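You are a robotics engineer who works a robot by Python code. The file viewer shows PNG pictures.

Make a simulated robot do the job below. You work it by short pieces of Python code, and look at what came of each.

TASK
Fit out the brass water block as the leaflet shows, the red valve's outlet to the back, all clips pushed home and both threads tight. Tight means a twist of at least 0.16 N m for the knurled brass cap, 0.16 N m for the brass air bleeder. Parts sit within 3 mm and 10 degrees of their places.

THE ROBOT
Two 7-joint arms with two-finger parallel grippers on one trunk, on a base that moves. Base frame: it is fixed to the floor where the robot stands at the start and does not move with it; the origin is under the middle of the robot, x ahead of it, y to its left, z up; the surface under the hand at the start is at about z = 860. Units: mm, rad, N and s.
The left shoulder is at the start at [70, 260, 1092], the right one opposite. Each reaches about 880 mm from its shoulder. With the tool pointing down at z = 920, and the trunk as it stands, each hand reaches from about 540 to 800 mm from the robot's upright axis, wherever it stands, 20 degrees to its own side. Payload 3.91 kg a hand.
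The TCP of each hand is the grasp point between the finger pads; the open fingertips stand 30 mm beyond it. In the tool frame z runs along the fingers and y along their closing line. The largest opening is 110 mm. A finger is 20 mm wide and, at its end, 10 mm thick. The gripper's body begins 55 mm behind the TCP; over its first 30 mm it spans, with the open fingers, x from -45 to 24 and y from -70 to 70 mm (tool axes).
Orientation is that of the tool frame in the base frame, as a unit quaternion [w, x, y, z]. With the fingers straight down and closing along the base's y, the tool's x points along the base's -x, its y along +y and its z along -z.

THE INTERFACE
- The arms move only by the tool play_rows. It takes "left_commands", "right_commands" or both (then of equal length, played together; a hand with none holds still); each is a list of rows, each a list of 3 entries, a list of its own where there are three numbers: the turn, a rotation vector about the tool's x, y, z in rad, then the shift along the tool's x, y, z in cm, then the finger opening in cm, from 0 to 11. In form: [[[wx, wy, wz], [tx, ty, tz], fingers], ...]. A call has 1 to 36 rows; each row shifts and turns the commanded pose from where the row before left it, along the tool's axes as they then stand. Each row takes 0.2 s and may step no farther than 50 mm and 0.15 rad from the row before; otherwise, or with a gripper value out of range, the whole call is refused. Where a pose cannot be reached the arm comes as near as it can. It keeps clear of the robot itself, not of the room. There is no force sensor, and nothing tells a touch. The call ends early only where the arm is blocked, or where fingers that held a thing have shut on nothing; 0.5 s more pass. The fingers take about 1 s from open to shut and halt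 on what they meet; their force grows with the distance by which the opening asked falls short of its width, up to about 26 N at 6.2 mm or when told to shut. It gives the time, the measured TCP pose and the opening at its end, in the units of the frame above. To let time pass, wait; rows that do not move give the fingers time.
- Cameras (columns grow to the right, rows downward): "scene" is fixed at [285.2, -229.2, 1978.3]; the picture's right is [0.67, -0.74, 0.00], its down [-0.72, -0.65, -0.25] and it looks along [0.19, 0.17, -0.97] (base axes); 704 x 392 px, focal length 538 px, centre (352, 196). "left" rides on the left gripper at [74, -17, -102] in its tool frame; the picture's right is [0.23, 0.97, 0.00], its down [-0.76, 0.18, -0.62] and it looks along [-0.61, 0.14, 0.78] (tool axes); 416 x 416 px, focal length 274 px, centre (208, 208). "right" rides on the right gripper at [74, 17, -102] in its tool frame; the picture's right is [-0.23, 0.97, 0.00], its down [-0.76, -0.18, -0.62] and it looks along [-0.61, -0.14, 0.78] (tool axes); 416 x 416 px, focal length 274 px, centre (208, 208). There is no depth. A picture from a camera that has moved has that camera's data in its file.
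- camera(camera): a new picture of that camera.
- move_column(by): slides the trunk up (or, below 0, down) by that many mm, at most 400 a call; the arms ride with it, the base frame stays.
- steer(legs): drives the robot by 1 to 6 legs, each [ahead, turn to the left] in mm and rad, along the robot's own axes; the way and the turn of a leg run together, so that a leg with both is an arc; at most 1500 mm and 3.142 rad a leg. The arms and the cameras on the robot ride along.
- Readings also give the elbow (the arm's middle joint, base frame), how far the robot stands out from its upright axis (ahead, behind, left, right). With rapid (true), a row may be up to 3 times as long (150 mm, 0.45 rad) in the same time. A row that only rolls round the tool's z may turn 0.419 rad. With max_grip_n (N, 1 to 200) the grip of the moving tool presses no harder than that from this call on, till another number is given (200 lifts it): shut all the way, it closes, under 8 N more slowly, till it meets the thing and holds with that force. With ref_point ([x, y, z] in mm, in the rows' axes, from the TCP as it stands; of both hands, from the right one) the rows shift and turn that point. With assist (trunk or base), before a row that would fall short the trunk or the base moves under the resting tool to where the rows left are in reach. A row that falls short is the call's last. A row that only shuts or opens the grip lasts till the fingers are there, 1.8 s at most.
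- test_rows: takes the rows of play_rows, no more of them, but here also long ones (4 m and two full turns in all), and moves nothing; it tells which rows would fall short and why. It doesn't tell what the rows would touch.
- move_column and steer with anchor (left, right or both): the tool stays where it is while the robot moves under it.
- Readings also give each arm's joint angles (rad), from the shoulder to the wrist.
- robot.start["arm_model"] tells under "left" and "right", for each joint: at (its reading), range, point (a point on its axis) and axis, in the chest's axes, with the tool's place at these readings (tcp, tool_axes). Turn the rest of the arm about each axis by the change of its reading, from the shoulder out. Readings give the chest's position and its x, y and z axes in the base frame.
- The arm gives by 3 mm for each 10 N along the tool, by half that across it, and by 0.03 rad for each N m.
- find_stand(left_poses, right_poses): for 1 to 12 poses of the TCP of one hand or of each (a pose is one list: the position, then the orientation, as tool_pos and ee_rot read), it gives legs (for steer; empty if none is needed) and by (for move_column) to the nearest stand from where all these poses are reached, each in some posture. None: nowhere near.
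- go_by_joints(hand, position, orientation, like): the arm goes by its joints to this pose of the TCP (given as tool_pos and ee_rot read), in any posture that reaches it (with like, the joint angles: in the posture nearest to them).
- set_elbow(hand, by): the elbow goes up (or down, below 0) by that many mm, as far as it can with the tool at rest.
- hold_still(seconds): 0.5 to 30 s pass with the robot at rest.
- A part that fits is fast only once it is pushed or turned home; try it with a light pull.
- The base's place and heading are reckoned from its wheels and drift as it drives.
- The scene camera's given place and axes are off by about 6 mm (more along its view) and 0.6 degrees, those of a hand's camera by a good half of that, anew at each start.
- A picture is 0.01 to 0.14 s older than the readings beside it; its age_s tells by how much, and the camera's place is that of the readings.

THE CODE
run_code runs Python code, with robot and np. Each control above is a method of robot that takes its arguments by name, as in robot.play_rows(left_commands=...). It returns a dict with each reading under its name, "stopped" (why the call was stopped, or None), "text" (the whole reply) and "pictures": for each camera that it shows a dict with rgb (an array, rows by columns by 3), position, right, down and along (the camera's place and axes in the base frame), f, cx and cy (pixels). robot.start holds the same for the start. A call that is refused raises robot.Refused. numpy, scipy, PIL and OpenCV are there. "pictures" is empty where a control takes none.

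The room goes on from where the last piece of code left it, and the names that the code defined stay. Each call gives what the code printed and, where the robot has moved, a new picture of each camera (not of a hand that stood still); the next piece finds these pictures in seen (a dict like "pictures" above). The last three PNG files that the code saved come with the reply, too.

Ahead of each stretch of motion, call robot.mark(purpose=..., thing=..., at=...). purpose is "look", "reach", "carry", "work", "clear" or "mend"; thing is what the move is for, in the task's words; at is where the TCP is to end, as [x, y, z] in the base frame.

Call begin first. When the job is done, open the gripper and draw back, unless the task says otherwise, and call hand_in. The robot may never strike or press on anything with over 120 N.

Request:
begin()

```text
The code runs in /workdir/runs/start0.
time: 0.0
left_tool_pos: [542.9, 353.0, 1148.1]
left_ee_rot: [0.001, 0.0, 1.0, -0.001]
left_width: 110.1
left_joint angles: [2.545, 0.386, -2.505, 1.316, -1.459, 0.942, 2.115]
left_elbow: [291.4, 385.8, 1375.2]
right_tool_pos: [367.8, -119.5, 1136.3]
right_ee_rot: [0.0, -0.001, 1.0, 0.0]
right_width: 110.1
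right_joint angles: [2.435, 0.356, -1.56, 2.03, -1.459, 0.862, -2.983]
right_elbow: [305.6, -363.8, 1368.7]
trunk travel left (down, up): [-602.0, 338.0]
robot x, y, heading: [3.4, 0.9, -0.003]
stands out: [594.0, 284.0, 467.0, 420.0]
chest position: [0.8, 0.1, 1091.8]
chest axes: [[1.0, 0.0, -0.0002], [0.0, 1.0, -0.0001], [0.0002, 0.0001, 1.0]]
at 0 s; pictures: scene, right, left
```

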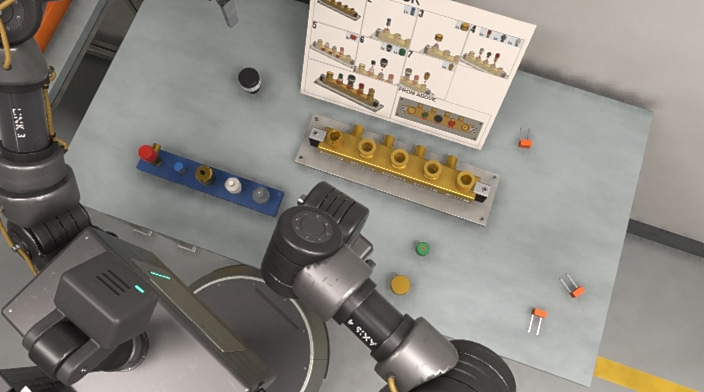

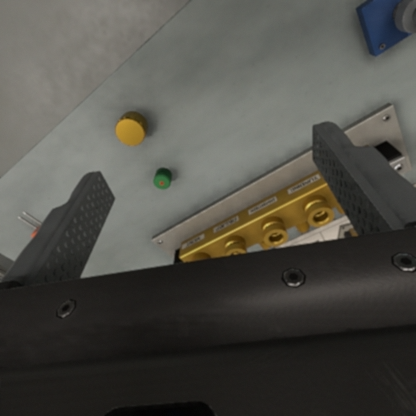

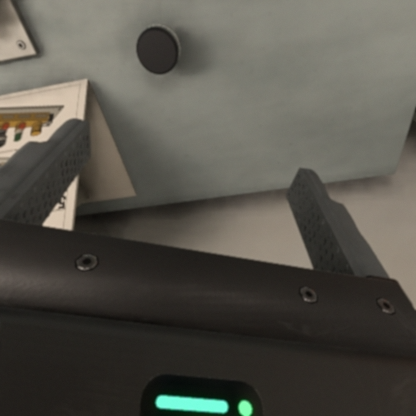

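```python
from PIL import Image
import cv2, json
print(robot.start.keys())
for k,v in robot.start.items():
    if k not in('pictures','text'): print(k,v)
for c,p in robot.start['pictures'].items():
    print(c,{k:(v if k!='rgb' else v.shape) for k,v in p.items()})
def crop(p,box,s,name):
    rgb=p['rgb'] if isinstance(p,dict) else p
    im=Image.fromarray(rgb).crop(box); im=im.resize((int(im.width*s),int(im.height*s)),Image.LANCZOS); im.save(name)
S=robot.start['pictures']['scene']
crop(S,(0,0,704,392),2,'a.png')
crop(S,(290,0,550,160),5,'b.png')
crop(S,(120,50,520,240),4,'c.png')
```

```text
dict_keys(['stopped', 'text', 'time', 'left_tool_pos', 'left_ee_rot', 'left_width', 'left_joint angles', 'left_elbow', 'right_tool_pos', 'right_ee_rot', 'right_width', 'right_joint angles', 'right_elbow', 'trunk travel left (down, up)', 'robot x, y, heading', 'stands out', 'chest position', 'chest axes', 'pictures', 'arm_model'])
stopped None
time 0.0
left_tool_pos [542.9, 353.0, 1148.1]
left_ee_rot [0.001, 0.0, 1.0, -0.001]
left_width 110.1
left_joint angles [2.545, 0.386, -2.505, 1.316, -1.459, 0.942, 2.115]
left_elbow [291.4, 385.8, 1375.2]
right_tool_pos [367.8, -119.5, 1136.3]
right_ee_rot [0.0, -0.001, 1.0, 0.0]
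right_width 110.1
right_joint angles [2.435, 0.356, -1.56, 2.03, -1.459, 0.862, -2.983]
right_elbow [305.6, -363.8, 1368.7]
trunk travel left (down, up) [-602.0, 338.0]
robot x, y, heading [3.4, 0.9, -0.003]
stands out [594.0, 284.0, 467.0, 420.0]
chest position [0.8, 0.1, 1091.8]
chest axes [[1.0, 0.0, -0.0002], [0.0, 1.0, -0.0001], [0.0002, 0.0001, 1.0]]
arm_model {'left': {'at': [2.54504, 0.38502, -2.5049, 1.31598, -1.45997, 0.94283, 2.11569], 'range': [[-1.15192, 2.96706], [-0.40143, 2.56563], [-2.56563, 2.56563], [0.03491, 2.51327], [-1.46608, 1.46608], [-2.00713, 2.00713], [-3.00197, 3.00197]], 'point': [[69.8, 187.7, 0.1], [69.8, 260.1, 0.1], [128.9, 302.7, 87.1], [291.3, 385.1, 282.0], [508.8, 298.9, 292.0], [541.3, 352.6, 246.5], [541.3, 352.6, 191.5]], 'axis': [[0.0, -1.0, -0.0001], [-0.8273, 0.0, 0.5617], [-0.5206, -0.3756, -0.7668], [0.3222, 0.7452, -0.5838], [-0.3044, -0.5024, -0.8093], [-0.8552, 0.5183, -0.0001], [-0.0001, 0.0, 1.0]], 'slides': [False, False, False, False, False, False, False], 'tcp': [541.3, 352.6, 56.5], 'tool_axes': [[-1.0, -0.0001, -0.0001], [-0.0001, 1.0, 0.0], [0.0001, 0.0, -1.0]]}, 'right': {'at': [2.43543, 0.3564, -1.56032, 2.02982, -1.45997, 0.86307, -2.98277], 'range': [[-1.15192, 2.96706], [-0.40143, 2.56563], [-2.56563, 2.56563], [0.03491, 2.51327], [-1.46608, 1.46608], [-2.00713, 2.00713], [-3.00197, 3.00197]], 'point': [[69.8, -187.9, 0.1], [69.8, -260.2, 0.1], [138.9, -299.8, 81.0], [306.7, -363.2, 278.4], [309.5, -129.2, 285.3], [367.7, -119.9, 234.9], [367.7, -119.9, 179.9]], 'axis': [[0.0, -1.0, -0.0001], [0.761, 0.0, -0.6488], [0.6081, -0.3489, 0.7131], [-0.7633, -0.0099, 0.646], [0.6418, 0.1024, 0.76], [-0.1576, 0.9875, 0.0001], [0.0002, 0.0001, -1.0]], 'slides': [False, False, False, False, False, False, False], 'tcp':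 [367.7, -119.8, 44.9], 'tool_axes': [[-1.0, 0.0006, -0.0002], [0.0006, 1.0, 0.0001], [0.0002, 0.0001, -1.0]]}}
scene {'position': array([ 285.2, -229.2, 1978.3]), 'right': array([ 0.6679, -0.7442,  0.    ]), 'down': array([-0.7205, -0.6467, -0.2503]), 'along': array([ 0.1863,  0.1672, -0.9682]), 'f': 538.5, 'cx': 352.0, 'cy': 196.0, 'age_s': 0.105, 'rgb': (392, 704, 3)}
right {'position': array([ 294. , -101.5, 1238.1]), 'right': array([ 0.227 ,  0.9739, -0.003 ]), 'down': array([ 0.7622, -0.1757,  0.623 ]), 'along': array([ 0.6062, -0.1438, -0.7821]), 'f': 274.0, 'cx': 208.0, 'cy': 208.0, 'age_s': 0.114, 'rgb': (416, 416, 3)}
left {'position': array([ 467.6,  335.7, 1249.7]), 'right': array([-0.227 ,  0.9739, -0.001 ]), 'down': array([0.7624, 0.1784, 0.622 ]), 'along': array([ 0.606 ,  0.1405, -0.783 ]), 'f': 274.0, 'cx': 208.0, 'cy': 208.0, 'age_s': 0.089, 'rgb': (416, 416, 3)}
at 0 s; pictures: a.png, b.png, c.png
```

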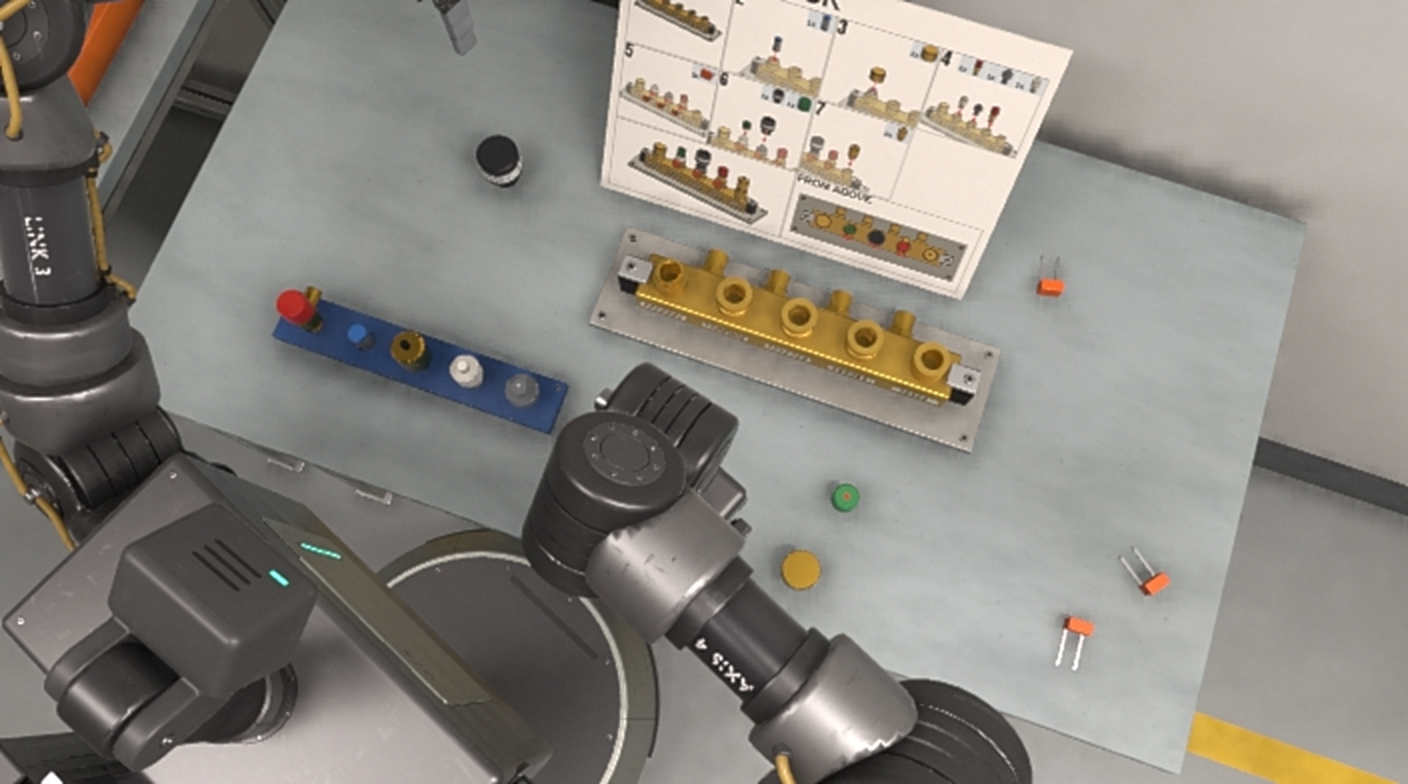

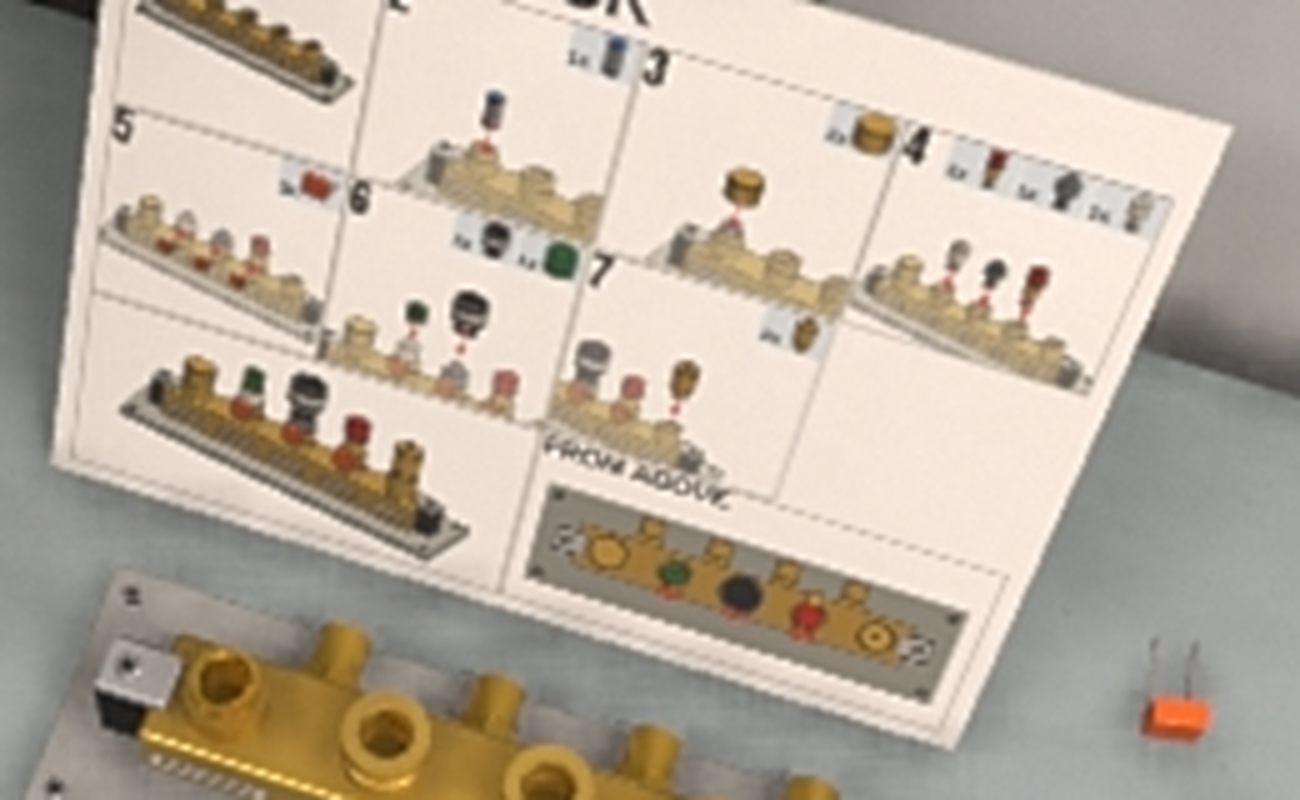

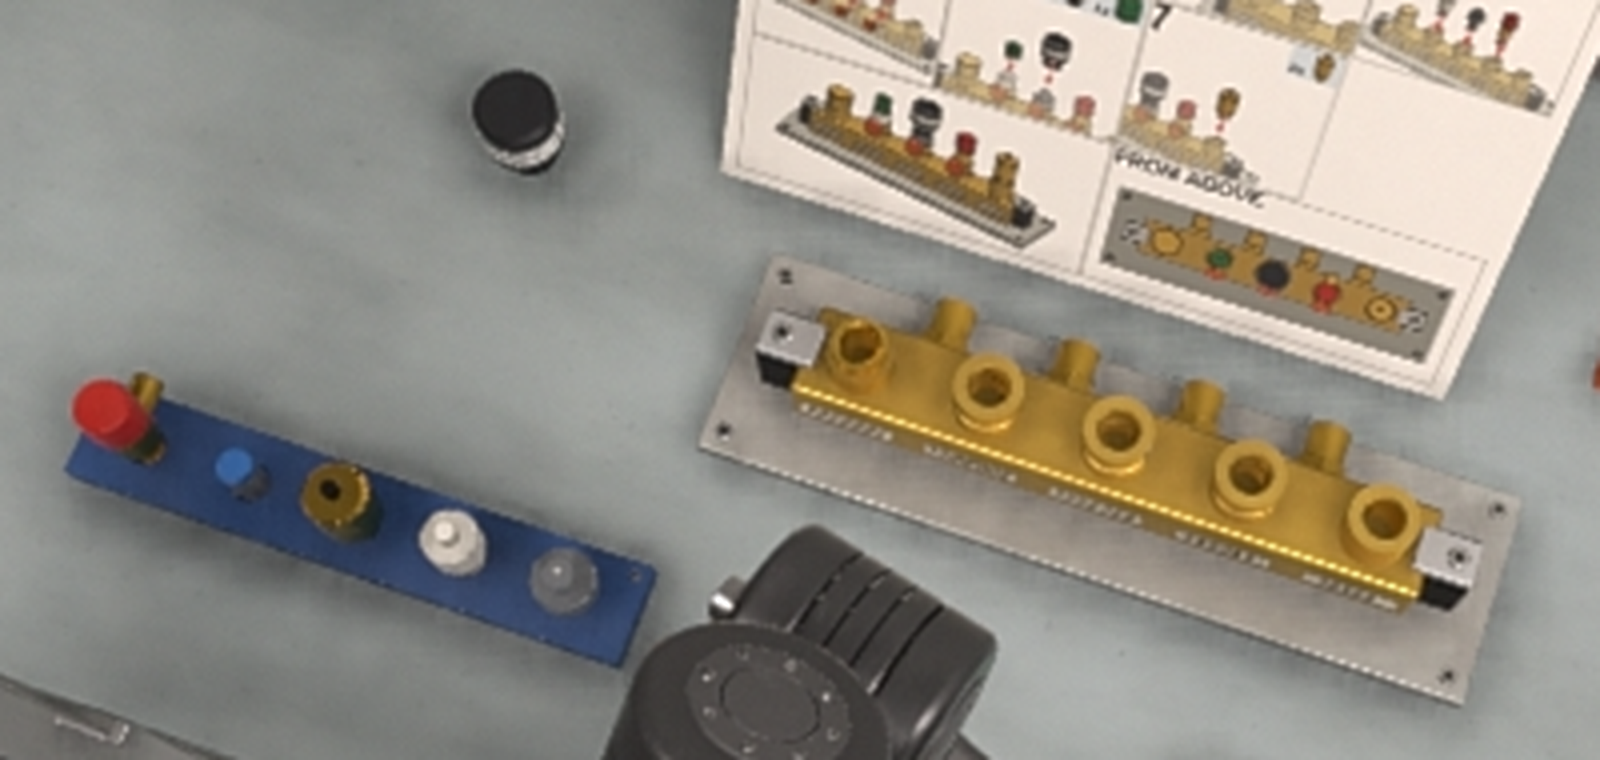

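```python
def avg(cam,n=8):
    ps=[robot.camera(camera=cam)['pictures'][cam] for i in range(n)]
    p=dict(ps[-1]); p['f32']=np.mean([q['rgb'].astype(float) for q in ps],0); p['rgb']=np.clip(p['f32']+.5,0,255).astype(np.uint8); return p
def ray(p,u,v):
    d=p['along']+p['right']*(u-p['cx'])/p['f']+p['down']*(v-p['cy'])/p['f']; return d/np.linalg.norm(d)
def bp(p,u,v,z):
    d=ray(p,u,v); return p['position']+d*(z-p['position'][2])/d[2]
def pj(p,X):
    d=np.asarray(X,float)-p['position']; return np.stack([p['cx']+p['f']*(d@p['right'])/(d@p['along']),p['cy']+p['f']*(d@p['down'])/(d@p['along'])],-1)
np.set_printoptions(precision=3,suppress=True,linewidth=150)
S0=avg('scene',16); R0=avg('right',8); L0=avg('left',8)
r=robot.camera(camera='scene'); print(r['text'])
pts={'p1':(334.5,136,910),'p2':(367,147,910),'p3':(399.5,157.5,910),'p4':(432.5,168.5,910),'p5':(466,179.5,910),
'red':(146,151.5,940),'blue':(178.5,167,910),'bleed':(203.5,173,920),'white':(232,183,915),'grey':(260,193,915),'black':(248.5,77.5,905),
'green':(423,248.5,880),'cap':(400,285,882),'clip1':(525.5,143.5,868),'clip2':(577,292,868),'clip3':(539.5,313,868),
'plate_bl':(314,114,865),'plate_fl':(295,161,865),'plate_fr':(485.5,225.5,865),'plate_br':(500,174.5,865),'tab_fr':(590,386,860),'tab_br':(652,111,860),'tab_f':(100,210,860)}
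for k,v in pts.items(): print(k,bp(S0,*v))
crop(S0,(290,0,550,160),6,'b.png')
crop(R0,(0,0,416,300),4,'c.png')
crop(S0,(380,110,620,350),5,'d.png')
```

```text
taken
p1 [563.404  70.098 910.   ]
p2 [590.817   2.8   910.   ]
p3 [618.769 -63.058 910.   ]
p4 [ 646.293 -129.712  910.   ]
p5 [ 674.214 -196.425  910.   ]
red [274.613 324.548 940.   ]
blue [296.289 265.161 910.   ]
bleed [321.551 212.957 920.   ]
white [345.825 156.101 915.   ]
grey [369.013  98.483 915.   ]
black [539.654 302.731 905.   ]
green [ 511.053 -222.528  880.   ]
cap [ 422.844 -235.735  882.   ]
clip1 [ 840.158 -240.407  868.   ]
clip2 [ 654.548 -513.167  868.   ]
clip3 [ 570.014 -481.569  868.   ]
plate_bl [583.109 151.671 865.   ]
plate_fl [475.167 107.628 865.   ]
plate_fr [ 639.412 -288.977  865.   ]
plate_br [ 748.352 -242.578  865.   ]
tab_fr [ 525.767 -641.891  860.   ]
tab_br [1094.542 -404.186  860.   ]
tab_f [118.854 342.908 860.   ]
at 0 s; pictures: b.png, c.png, d.png
```

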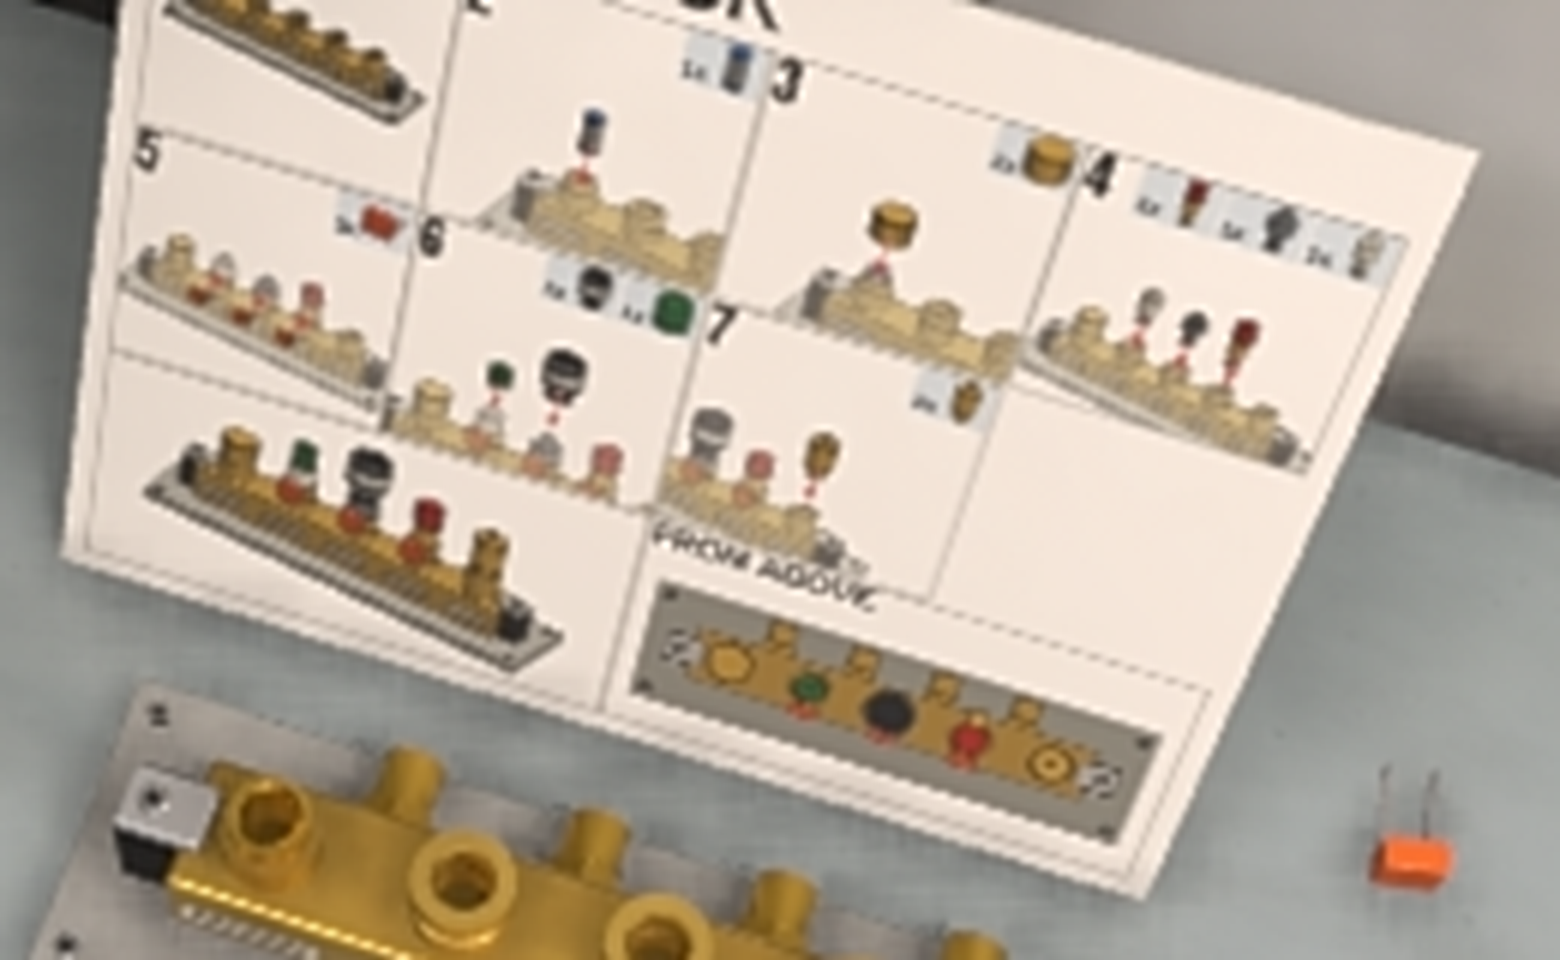

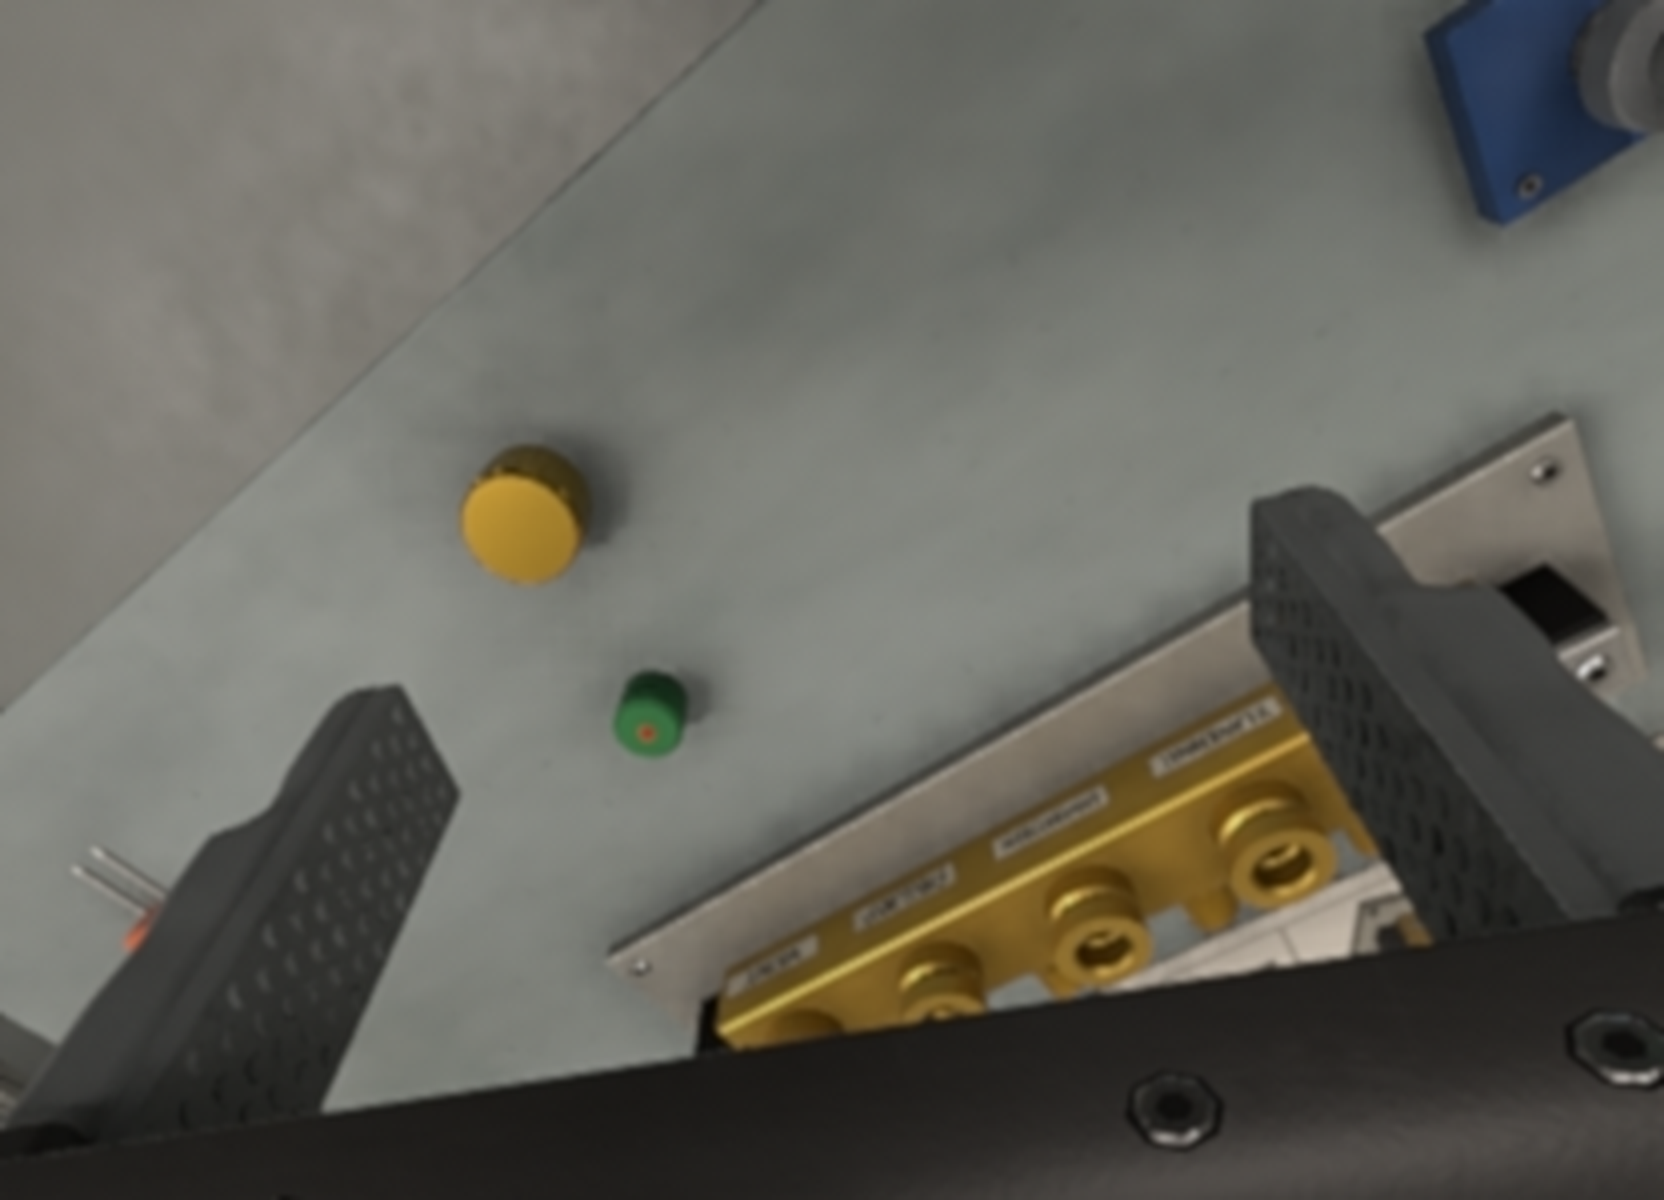

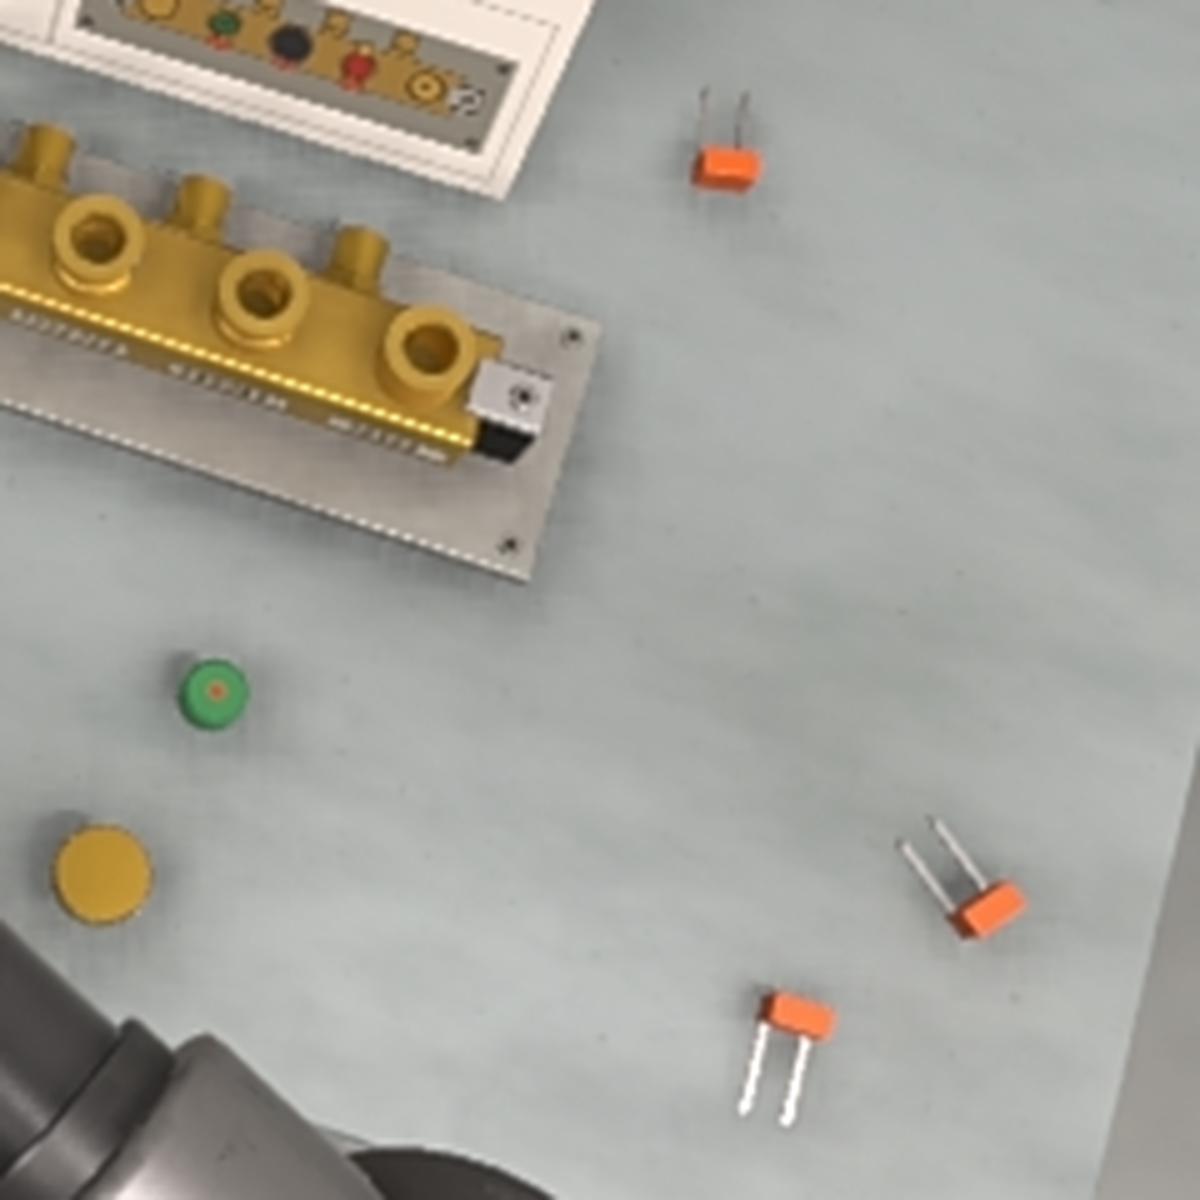

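```python
from scipy.spatial.transform import Rotation as Rot, Slerp
from scipy.optimize import least_squares
AM=robot.start['arm_model']
def fk(h,q,full=False):
    m=AM[h]; R=np.eye(3); t=np.zeros(3); P=[]
    for i in range(7):
        a=np.array(m['axis'][i]); a=a/np.linalg.norm(a); p=np.array(m['point'][i])
        P.append(R@p+t)
        Ri=Rot.from_rotvec(a*(q[i]-m['at'][i])).as_matrix(); ti=p-Ri@p
        t=R@ti+t; R=R@Ri
    tcp=R@np.array(m['tcp'])+t; Rt=R@np.array(m['tool_axes']).T
    return (tcp,Rt,P) if full else (tcp,Rt)
def q2R(q): return Rot.from_quat([q[1],q[2],q[3],q[0]]).as_matrix()
def R2q(R):
    q=Rot.from_matrix(R).as_quat(); return [float(q[3]),float(q[0]),float(q[1]),float(q[2])]
RD=np.diag([-1.,1,-1])
def Rz(d): return Rot.from_euler('z',d,degrees=True).as_matrix()
def down(yaw,tilt=0): return Rz(yaw)@RD@Rot.from_euler('y',tilt,degrees=True).as_matrix()
def ik(h,p,R,chest,q0,w=1e-3):
    rg=np.array(AM[h]['range'])
    def f(q):
        t,Rt=fk(h,q); return np.r_[(t+chest-p)/100,Rot.from_matrix(Rt@R.T).as_rotvec(),w*(q-q0)]
    s=least_squares(f,np.clip(q0,rg[:,0]+.02,rg[:,1]-.02),bounds=(rg[:,0]+.01,rg[:,1]-.01),max_nfev=60)
    return s.x,np.linalg.norm(s.fun[:6])
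for u,v in [(301,92),(481,149)]: 
    X=bp(S0,u,v,862); print(X,Rz(-22.5)@X)
def pose(p,yaw,tilt=0): return [float(x) for x in p]+R2q(down(yaw,tilt))
T={k:bp(S0,*v) for k,v in pts.items()}
for h in ['left','right']:
  for k in ['p1','p2','p3','p4','p5','red','blue','bleed','white','grey','black','green','cap','clip1','clip2','clip3']:
    p=T[k].copy(); p[2]=960 if k[0]=='p' else p[2]+15
    try:
        r=robot.find_stand(**{h+'_poses':[pose(p,22.5)]}); print(h,k,r['text'].replace('\n',' ')[:200])
    except Exception as e: print(h,k,e)
```

```text
[603.387 210.808 862.   ] [638.13  -36.145 862.   ]
[ 767.864 -175.686  862.   ] [ 642.182 -456.161  862.   ]
left p1 legs: [] by: 0.0
left p2 legs: [[75.0, 0.0]] by: 0.0
left p3 legs: [[0.0, -0.785], [106.1, 0.0], [0.0, 0.785]] by: 0.0
left p4 legs: [[0.0, -0.464], [167.7, 0.0], [0.0, 0.464]] by: 0.0
left p5 legs: [[0.0, -0.785], [212.1, 0.0], [0.0, 0.785]] by: 0.0
left red legs: [[-75.0, 0.0]] by: 0.0
left blue legs: [[-75.0, 0.0]] by: 0.0
left bleed legs: [] by: -100.0
left white legs: [] by: 0.0
left grey legs: [] by: 0.0
left black legs: [] by: 0.0
left green legs: [[75.0, 0.0], [0.0, -0.262]] by: 0.0
left cap legs: [[0.0, -0.524]] by: 0.0
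left clip1 legs: [[0.0, -0.644], [375.0, 0.0], [0.0, 0.644]] by: 0.0
left clip2 legs: [[0.0, -1.25], [474.3, 0.0], [0.0, 1.25]] by: 0.0
left clip3 legs: [[0.0, -1.326], [309.2, 0.0], [0.0, 1.065]] by: 0.0
right p1 legs: [[75.0, 0.0]] by: 0.0
right p2 legs: [[75.0, 0.0]] by: 0.0
right p3 legs: [[75.0, 0.0]] by: 0.0
right p4 legs: [[75.0, 0.0]] by: 0.0
right p5 legs: [[75.0, 0.0]] by: 0.0
right red legs: [[0.0, 0.524]] by: 0.0
right blue legs: [[0.0, -1.107], [-167.7, 0.0], [0.0, 1.107]] by: 0.0
right bleed legs: [[0.0, 0.262]] by: 0.0
right white legs: [[0.0, -1.571], [-75.0, 0.0], [0.0, 1.571]] by: 0.0
right grey legs: [] by: 0.0
right black legs: [[0.0, 0.464], [167.7, 0.0], [0.0, -0.202]] by: 0.0
right green legs: [] by: 0.0
right cap legs: [] by: 0.0
right clip1 legs: [[150.0, 0.0], [0.0, 0.262]] by: 0.0
right clip2 legs: [[0.0, -0.785], [106.1, 0.0], [0.0, 0.785]] by: 0.0
right clip3 legs: [] by: 0.0
at 0 s; pictures: scene
```

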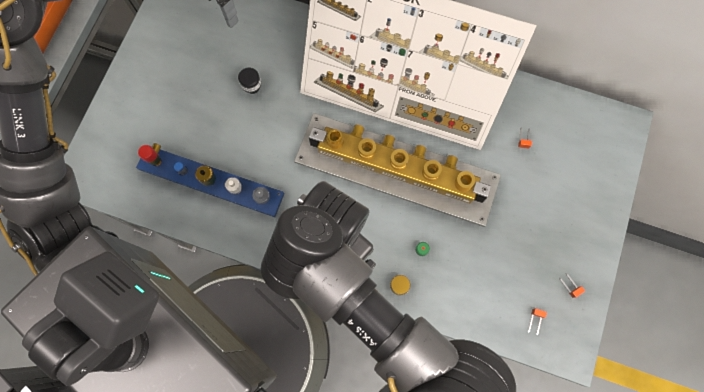

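```python
import time
def mkfk(h):
    m=AM[h]; A=[np.array(a)/np.linalg.norm(a) for a in m['axis']]; Pn=[np.array(p) for p in m['point']]; at=np.array(m['at']); tcp=np.array(m['tcp']); ta=np.array(m['tool_axes']).T
    U,_,V=np.linalg.svd(ta); ta=U@V
    K=[np.array([[0,-a[2],a[1]],[a[2],0,-a[0]],[-a[1],a[0],0]]) for a in A]; K2=[k@k for k in K]; I=np.eye(3)
    def f(q):
        R=I; t=np.zeros(3); P=np.zeros((7,3)); AX=np.zeros((7,3)); d=q-at; s=np.sin(d); c=1-np.cos(d)
        for i in range(7):
            P[i]=R@Pn[i]+t; AX[i]=R@A[i]
            R=R@(I+s[i]*K[i]+c[i]*K2[i]); t=P[i]-R@Pn[i]
        return R@tcp+t,R@ta,P,AX
    return f
FK={h:mkfk(h) for h in AM}
RG=np.array(AM['left']['range'])
def rv(R):
    v=np.array([R[2,1]-R[1,2],R[0,2]-R[2,0],R[1,0]-R[0,1]])/2; s=np.linalg.norm(v); c=(np.trace(R)-1)/2
    return v if s<1e-8 else v/s*np.arctan2(s,c)
def ik(h,p,R,q0,axis_only=False,it=60,mg=0.01):
    q=np.array(q0,float); lo=RG[:,0]+mg; hi=RG[:,1]-mg
    for k in range(it):
        t,Rt,P,AX=FK[h](q)
        er=np.cross(Rt[:,2],R[:,2]) if axis_only else rv(R@Rt.T)
        e=np.r_[(p-t)/300,er]
        if np.linalg.norm(e)<1e-3: break
        J=np.vstack([np.cross(AX,t-P).T/300,AX.T]); free=np.ones(7,bool)
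        for _ in range(3):
            Jf=J*free; dq=Jf.T@np.linalg.solve(Jf@Jf.T+1e-3*np.eye(6),e)
            bad=((q<=lo+1e-6)&(dq<0))|((q>=hi-1e-6)&(dq>0))
            if not bad.any(): break
            free&=~bad
        dq*=min(1,.3/max(abs(dq).max(),1e-9)); q=np.clip(q+dq,lo,hi)
    return q,np.linalg.norm(e)
t0=time.time()
h='left'
for dz in [-300,-200,-130,0,100]:
    print('z-chest',dz, ' cols y=600..-250')
    for x in range(800,200,-50):
        s=''
        for y in range(600,-300,-50):
            q,e=ik(h,np.array([x,y,dz]),RD,AM[h]['at'],True,40)
            s+=(' . ' if e>3e-3 else (' o ' if abs(q[4])>1.45 else ' # '))
        print(x,s)
print(time.time()-t0)
```

```text
z-chest -300  cols y=600..-250
800  .  .  .  .  .  .  .  .  .  .  .  .  .  .  .  .  .  . 
750  .  .  .  .  .  .  .  .  .  .  .  .  .  .  .  .  .  . 
700  .  .  .  .  .  #  #  #  #  #  .  .  .  .  .  .  .  . 
650  .  .  #  #  #  #  #  #  #  #  #  #  #  .  .  .  .  . 
600  #  #  #  #  #  #  #  #  #  #  #  #  #  #  .  .  .  . 
550  #  #  #  #  #  #  #  #  #  #  #  #  #  #  #  .  .  . 
500  #  #  #  #  #  #  #  #  #  o  o  o  o  #  #  .  .  . 
450  #  #  #  #  #  #  #  #  o  o  o  o  o  o  o  .  .  . 
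400  #  #  #  #  #  #  #  #  o  o  o  o  o  o  o  .  .  . 
350  #  #  #  #  #  #  #  #  o  o  o  o  o  o  o  .  .  . 
300  o  o  #  #  #  .  .  .  .  .  #  o  o  o  o  .  .  . 
250  #  #  o  .  .  .  .  .  .  .  .  #  o  o  .  .  .  . 
z-chest -200  cols y=600..-250
800  .  .  .  .  .  .  .  .  .  .  .  .  .  .  .  .  .  . 
750  .  .  .  .  .  .  .  .  .  .  .  .  .  .  .  .  .  . 
700  .  .  .  .  .  #  #  #  #  #  .  .  .  .  .  .  .  . 
650  .  .  #  #  #  #  #  #  #  #  #  #  #  .  .  .  .  . 
600  #  #  #  #  #  #  #  #  #  #  #  #  #  #  .  .  .  . 
550  #  #  #  #  #  #  #  #  #  #  #  #  #  #  #  .  .  . 
500  #  #  #  #  #  #  #  #  #  o  o  o  o  o  o  .  .  . 
450  #  #  #  #  #  #  #  o  o  o  o  o  o  o  o  .  .  . 
400  .  #  #  #  #  #  #  #  o  o  o  o  o  o  o  o  .  . 
350  .  .  .  #  #  #  .  .  #  #  #  o  o  o  o  .  .  . 
300  .  .  .  .  .  .  .  .  .  .  .  #  o  o  o  .  .  . 
250  .  .  .  .  .  .  .  .  .  .  .  .  #  o  .  .  .  . 
z-chest -130  cols y=600..-250
800  .  .  .  .  .  .  .  .  .  .  .  .  .  .  .  .  .  . 
750  .  .  .  .  .  .  .  .  .  .  .  .  .  .  .  .  .  . 
700  .  .  .  .  .  .  .  .  .  .  .  .  .  .  .  .  .  . 
650  .  .  .  #  #  #  #  #  #  #  #  #  #  .  .  .  .  . 
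600  .  #  #  #  #  #  #  #  #  #  #  #  #  #  .  .  .  . 
550  #  #  #  #  #  #  #  #  #  #  #  #  #  #  .  .  .  . 
500  #  #  #  #  #  #  #  #  #  o  o  o  o  #  #  .  .  . 
450  .  #  #  #  #  #  #  #  o  o  o  o  o  o  o  .  .  . 
400  .  .  #  #  #  #  #  #  o  o  o  o  o  o  o  o  .  . 
350  .  .  .  o  #  #  #  #  #  #  #  o  o  o  o  o  .  . 
300  .  .  .  .  .  .  .  .  .  .  #  #  o  o  o  .  .  . 
250  .  .  .  .  .  .  .  .  .  .  .  #  #  o  o  .  .  . 
z-chest 0  cols y=600..-250
800  .  .  .  .  .  .  .  .  .  .  .  .  .  .  .  .  .  . 
750  .  .  .  .  .  .  .  .  .  .  .  .  .  .  .  .  .  . 
700  .  .  .  .  .  .  .  .  .  .  .  .  .  .  .  .  .  . 
650  .  .  .  .  .  .  .  .  .  .  .  .  .  .  .  .  .  . 
600  .  .  .  .  .  #  #  #  #  #  #  #  #  .  .  .  .  . 
550  .  .  .  o  #  #  #  #  #  #  #  #  #  #  .  .  .  . 
500  .  .  .  #  #  #  #  #  #  #  #  #  #  #  #  .  .  . 
450  .  .  .  o  o  #  #  #  #  o  o  o  o  o  o  .  .  . 
400  .  .  .  .  o  #  #  #  o  o  o  o  o  o  o  .  .  . 
350  .  .  .  .  o  #  #  #  o  o  o  o  o  o  o  o  .  . 
300  .  .  .  .  .  #  #  #  #  #  #  o  o  o  o  o  .  . 
250  .  .  .  .  .  .  .  .  .  #  #  #  o  o  o  o  .  . 
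z-chest 100  cols y=600..-250
800  .  .  .  .  .  .  .  .  .  .  .  .  .  .  .  .  .  . 
750  .  .  .  .  .  .  .  .  .  .  .  .  .  .  .  .  .  . 
700  .  .  .  .  .  .  .  .  .  .  .  .  .  .  .  .  .  . 
650  .  .  .  .  .  .  .  .  .  .  .  .  .  .  .  .  .  . 
600  .  .  .  .  .  .  .  .  .  .  .  .  .  .  .  .  .  . 
550  .  .  .  .  .  .  .  o  o  o  #  #  .  .  .  .  .  . 
500  .  .  .  .  .  .  o  o  o  o  o  o  #  #  .  .  .  . 
450  .  .  .  .  .  o  o  #  #  #  #  #  #  #  .  .  .  . 
400  .  .  .  .  .  o  o  #  #  #  #  o  o  o  o  .  .  . 
350  .  .  .  .  .  .  #  #  #  o  o  o  o  o  o  .  .  . 
300  .  .  .  .  .  .  .  o  o  o  o  o  o  o  o  o  .  . 
250  .  .  .  .  .  .  .  o  o  o  o  o  o  o  o  o  .  . 
4.727763414382935
at 0 s; pictures: none, as the robot has not moved
```

```python
keys=['blue','p1','cap','white','p2','grey','p3','red','p4','clip1','clip2','clip3','green','black','bleed','p5']
zz={'blue':930,'cap':895,'white':925,'grey':925,'red':950,'clip1':893,'clip2':893,'clip3':893,'green':900,'black':915,'bleed':930}
def feas(h,k,x0,y0,th,ch):
    out=2
    for dz in (0,60):
        p=T[k].copy(); p[2]=zz.get(k,955)+dz
        pc=Rz(-th)@(p-np.array([x0,y0,ch]))
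        q,e=ik(h,pc,RD,AM[h]['at'],True,50,mg=0.12)
        if e>3e-3:
            q,e=ik(h,pc,RD,AM[h]['at'],True,50); out=min(out,1 if e<3e-3 else 0)
    return out
print(' '*12+' '.join(f'{k:>5}' for k in keys))
for ch in (1190,1250,1320):
  for th in (15,22.5,28,33,38,45):
    print(ch,f'{th:5}  ',' '.join(f"{'.o#'[feas('right',k,1,0,th,ch)]:>5}" for k in keys))
crop(S0,(0,0,340,392),3.5,'a.png')
r=robot.test_rows(right_commands=[[[0,0,0],[-10,0,10],11]]); print(r)
```

```text
blue    p1   cap white    p2  grey    p3   red    p4 clip1 clip2 clip3 green black bleed    p5
1190    15       .     #     o     #     #     #     #     .     #     .     #     o     #     .     o     #
1190  22.5       o     #     .     #     #     #     #     .     #     .     o     .     #     .     #     #
1190    28       #     #     .     #     #     #     #     .     #     .     .     .     #     o     #     #
1190    33       #     #     .     #     #     #     #     o     #     .     .     .     o     #     #     o
1190    38       #     #     .     #     #     o     #     #     o     .     .     .     .     #     #     .
1190    45       #     #     .     o     #     .     o     #     .     o     .     .     .     #     #     .
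1250    15       .     #     o     #     #     #     #     .     #     .     #     #     #     .     o     #
1250  22.5       o     #     .     #     #     #     #     .     #     .     #     o     #     .     #     #
1250    28       #     #     .     #     #     #     #     .     #     .     #     #     #     o     #     #
1250    33       #     #     .     #     #     #     #     o     #     .     o     #     #     #     #     #
1250    38       #     #     .     #     #     o     #     #     #     #     o     o     .     #     #     o
1250    45       #     #     .     #     #     .     #     #     o     #     .     .     .     #     #     .
1320    15       .     #     #     #     #     #     #     .     #     .     #     #     #     .     o     #
1320  22.5       o     #     o     #     #     #     #     .     #     .     #     #     #     .     #     #
1320    28       #     #     o     #     #     #     #     .     #     .     #     #     #     o     #     #
1320    33       #     #     .     #     #     #     #     o     #     .     #     #     #     #     #     #
1320    38       #     #     .     #     #     #     #     #     #     o     o     #     #     #     #     #
1320    45       #     #     .     #     #     o     #     #     #     #     o     #     #     #     #     o
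{'stopped': None, 'text': 'every row is in reach', 'every row is in reach': '', 'pictures': {}}
at 0 s; pictures: scene, a.png
```

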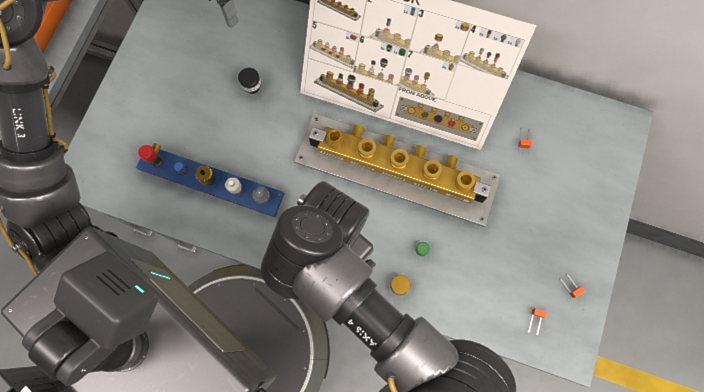

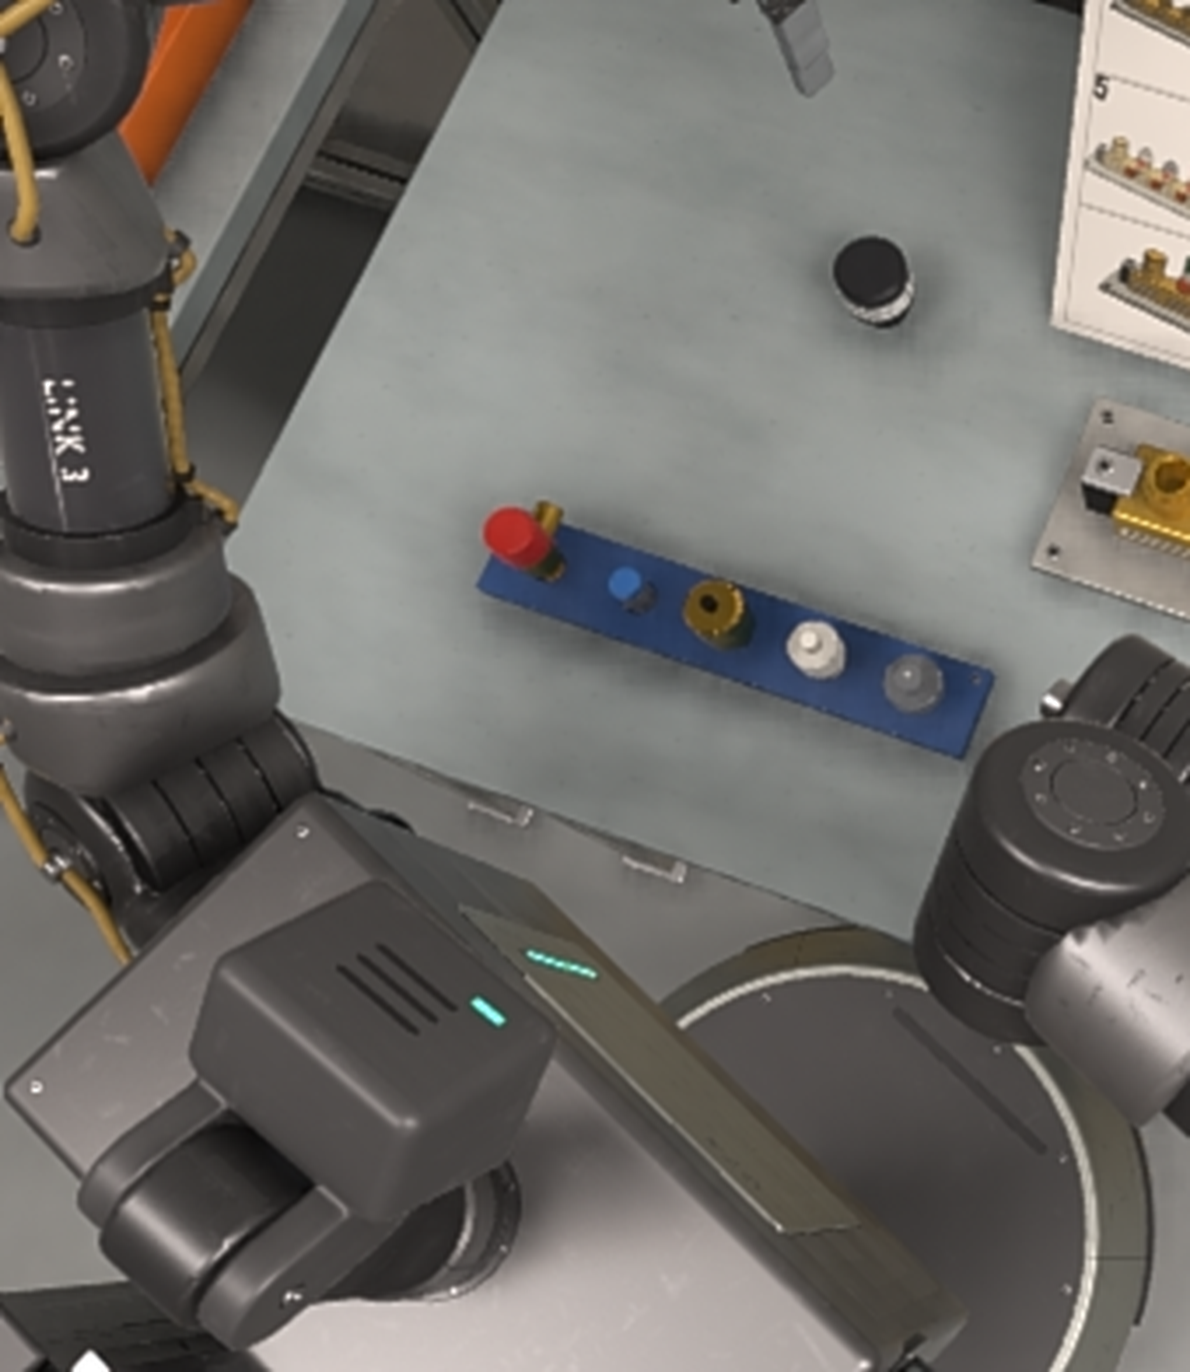

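```python
print(' '*12+' '.join(f'{k:>5}' for k in keys))
for ch in (1290,1350,1390,1425):
  for th in (30,33,35,37,39):
    print(ch,f'{th:5}  ',' '.join(f"{'.o#'[feas('right',k,1,0,th,ch)]:>5}" for k in keys))
def mkrows(poses,p0,R0,w):
    rows=[]
    for i,(p,R) in enumerate(poses):
        wi=w[i] if hasattr(w,'__len__') else w
        rows.append([[float(x) for x in Rot.from_matrix(R0.T@R).as_rotvec()],[float(x) for x in R0.T@(np.array(p)-p0)/10],float(wi)/10]); p0=np.array(p,float); R0=R
    return rows
p0=np.array(robot.start['right_tool_pos']); R0_=q2R(robot.start['right_ee_rot'])
for th,ch in [(35,1320),(37,1350),(35,1400)]:
    print(th,ch)
    for k in keys:
        p=T[k].copy(); p[2]=zz.get(k,955)
        pc=Rz(-th)@(p-np.array([1,0,ch]))+np.array([1,0,1092])
        mid=np.array([480,-150,pc[2]+80])
        r=robot.test_rows(right_commands=mkrows([(mid,down(-40)),(pc,down(-90))],p0,R0_,110)); print('  ',k,r['text'][:260].replace('\n',' '))
```

```text
blue    p1   cap white    p2  grey    p3   red    p4 clip1 clip2 clip3 green black bleed    p5
1290    30       #     #     .     #     #     #     #     o     #     .     #     #     #     #     #     #
1290    33       #     #     .     #     #     #     #     o     #     .     #     #     #     #     #     #
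1290    35       #     #     .     #     #     #     #     o     #     o     #     #     #     #     #     #
1290    37       #     #     .     #     #     #     #     #     #     o     #     #     #     #     #     #
1290    39       #     #     .     #     #     #     #     #     #     #     #     #     #     #     #     #
1350    30       #     #     o     #     #     #     #     .     #     .     #     #     #     o     #     #
1350    33       #     #     .     #     #     #     #     o     #     .     #     #     #     #     #     #
1350    35       #     #     .     #     #     #     #     o     #     .     #     #     #     #     #     #
1350    37       #     #     .     #     #     #     #     #     #     .     #     #     #     #     #     #
1350    39       #     #     .     #     #     #     #     #     #     o     #     #     #     #     #     #
1390    30       #     #     #     #     #     #     #     .     #     .     #     #     #     .     #     #
1390    33       #     #     .     #     #     #     #     o     #     .     #     #     #     #     #     #
1390    35       #     #     .     #     #     #     #     o     #     .     #     #     #     #     #     #
1390    37       #     #     .     #     #     #     #     #     #     .     #     #     #     #     #     #
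1390    39       #     #     .     #     #     #     #     #     #     .     o     #     #     #     #     #
1425    30       #     #     #     #     #     #     #     .     #     .     #     #     #     .     #     #
1425    33       #     #     #     #     #     #     #     o     #     .     #     #     #     .     #     #
1425    35       #     #     #     #     #     #     #     o     #     .     #     #     #     o     #     #
1425    37       #     #     .     #     #     #     #     o     #     .     #     #     #     #     #     #
1425    39       #     #     .     #     #     #     #     #     #     .     #     #     #     #     #     #
35 1320
   blue every row is in reach
   p1 every row is in reach
   cap every row is in reach
   white every row is in reach
   p2 every row is in reach
   grey every row is in reach
   p3 every row is in reach
   red every row is in reach
   p4 every row is in reach
   clip1 right hand would fall short: row 2 (row 2: joint 3, 7 at its end (1 is at the shoulder); short by 6.0 mm and 0.017 rad; another posture of the arm reaches the last pose; with assist the robot looks for a place from which the rows are in reach)
   clip2 right hand would fall short: row 2 (row 2: joint 3, 7 at its end (1 is at the shoulder); short by 262.0 mm and 0.332 rad; another posture of the arm reaches the last pose; with assist the robot looks for a place from which the rows are in reach)
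   clip3 right hand would fall short: row 2 (row 2: joint 7 at its end (1 is at the shoulder); short by 195.0 mm and 0.262 rad; another posture of the arm reaches the last pose; with assist the robot looks for a place from which the rows are in reach)
   green every row is in reach
   black every row is in reach
   bleed every row is in reach
   p5 every row is in reach
37 1350
   blue every row is in reach
   p1 every row is in reach
   cap every row is in reach
   white every row is in reach
   p2 every row is in reach
   grey every row is in reach
   p3 every row is in reach
   red every row is in reach
   p4 every row is in reach
   clip1 right hand would fall short: row 2 (row 2: joint 3 at its end (1 is at the shoulder); short by 8.0 mm and 0.017 rad; another posture of the arm reaches the last pose; with assist the robot looks for a place from which the rows are in reach)
   clip2 right hand would fall short: row 2 (row 2: joint 3, 7 at its end (1 is at the shoulder); short by 291.0 mm and 0.349 rad; another posture of the arm reaches the last pose; with assist the robot looks for a place from which the rows are in reach)
   clip3 right hand would fall short: row 2 (row 2: joint 3, 7 at its end (1 is at the shoulder); short by 224.0 mm and 0.297 rad; another posture of the arm reaches the last pose; with assist the robot looks for a place from which the rows are in reach)
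   green every row is in reach
   black every row is in reach
   bleed every row is in reach
   p5 every row is in reach
35 1400
   blue every row is in reach
   p1 every row is in reach
   cap every row is in reach
   white every row is in reach
   p2 every row is in reach
   grey every row is in reach
   p3 every row is in reach
   red every row is in reach
   p4 every row is in reach
   clip1 right hand would fall short: row 2 (row 2: joint 3 at its end (1 is at the shoulder); short by 38.0 mm and 0.052 rad; the last pose is in reach with the trunk moved by -50.0 mm; with assist the robot looks for a place from which the rows are in reach)
   clip2 right hand would fall short: row 2 (row 2: joint 3, 7 at its end (1 is at the shoulder); short by 274.0 mm and 0.349 rad; another posture of the arm reaches the last pose; with assist the robot looks for a place from which the rows are in reach)
   clip3 right hand would fall short: row 2 (row 2: joint 3, 7 at its end (1 is at the shoulder); short by 199.0 mm and 0.262 rad; another posture of the arm reaches the last pose; with assist the robot looks for a place from which the rows are in reach)
   green every row is in reach
   black every row is in reach
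   bleed every row is in reach
   p5 every row is in reach
at 0 s; pictures: scene
```

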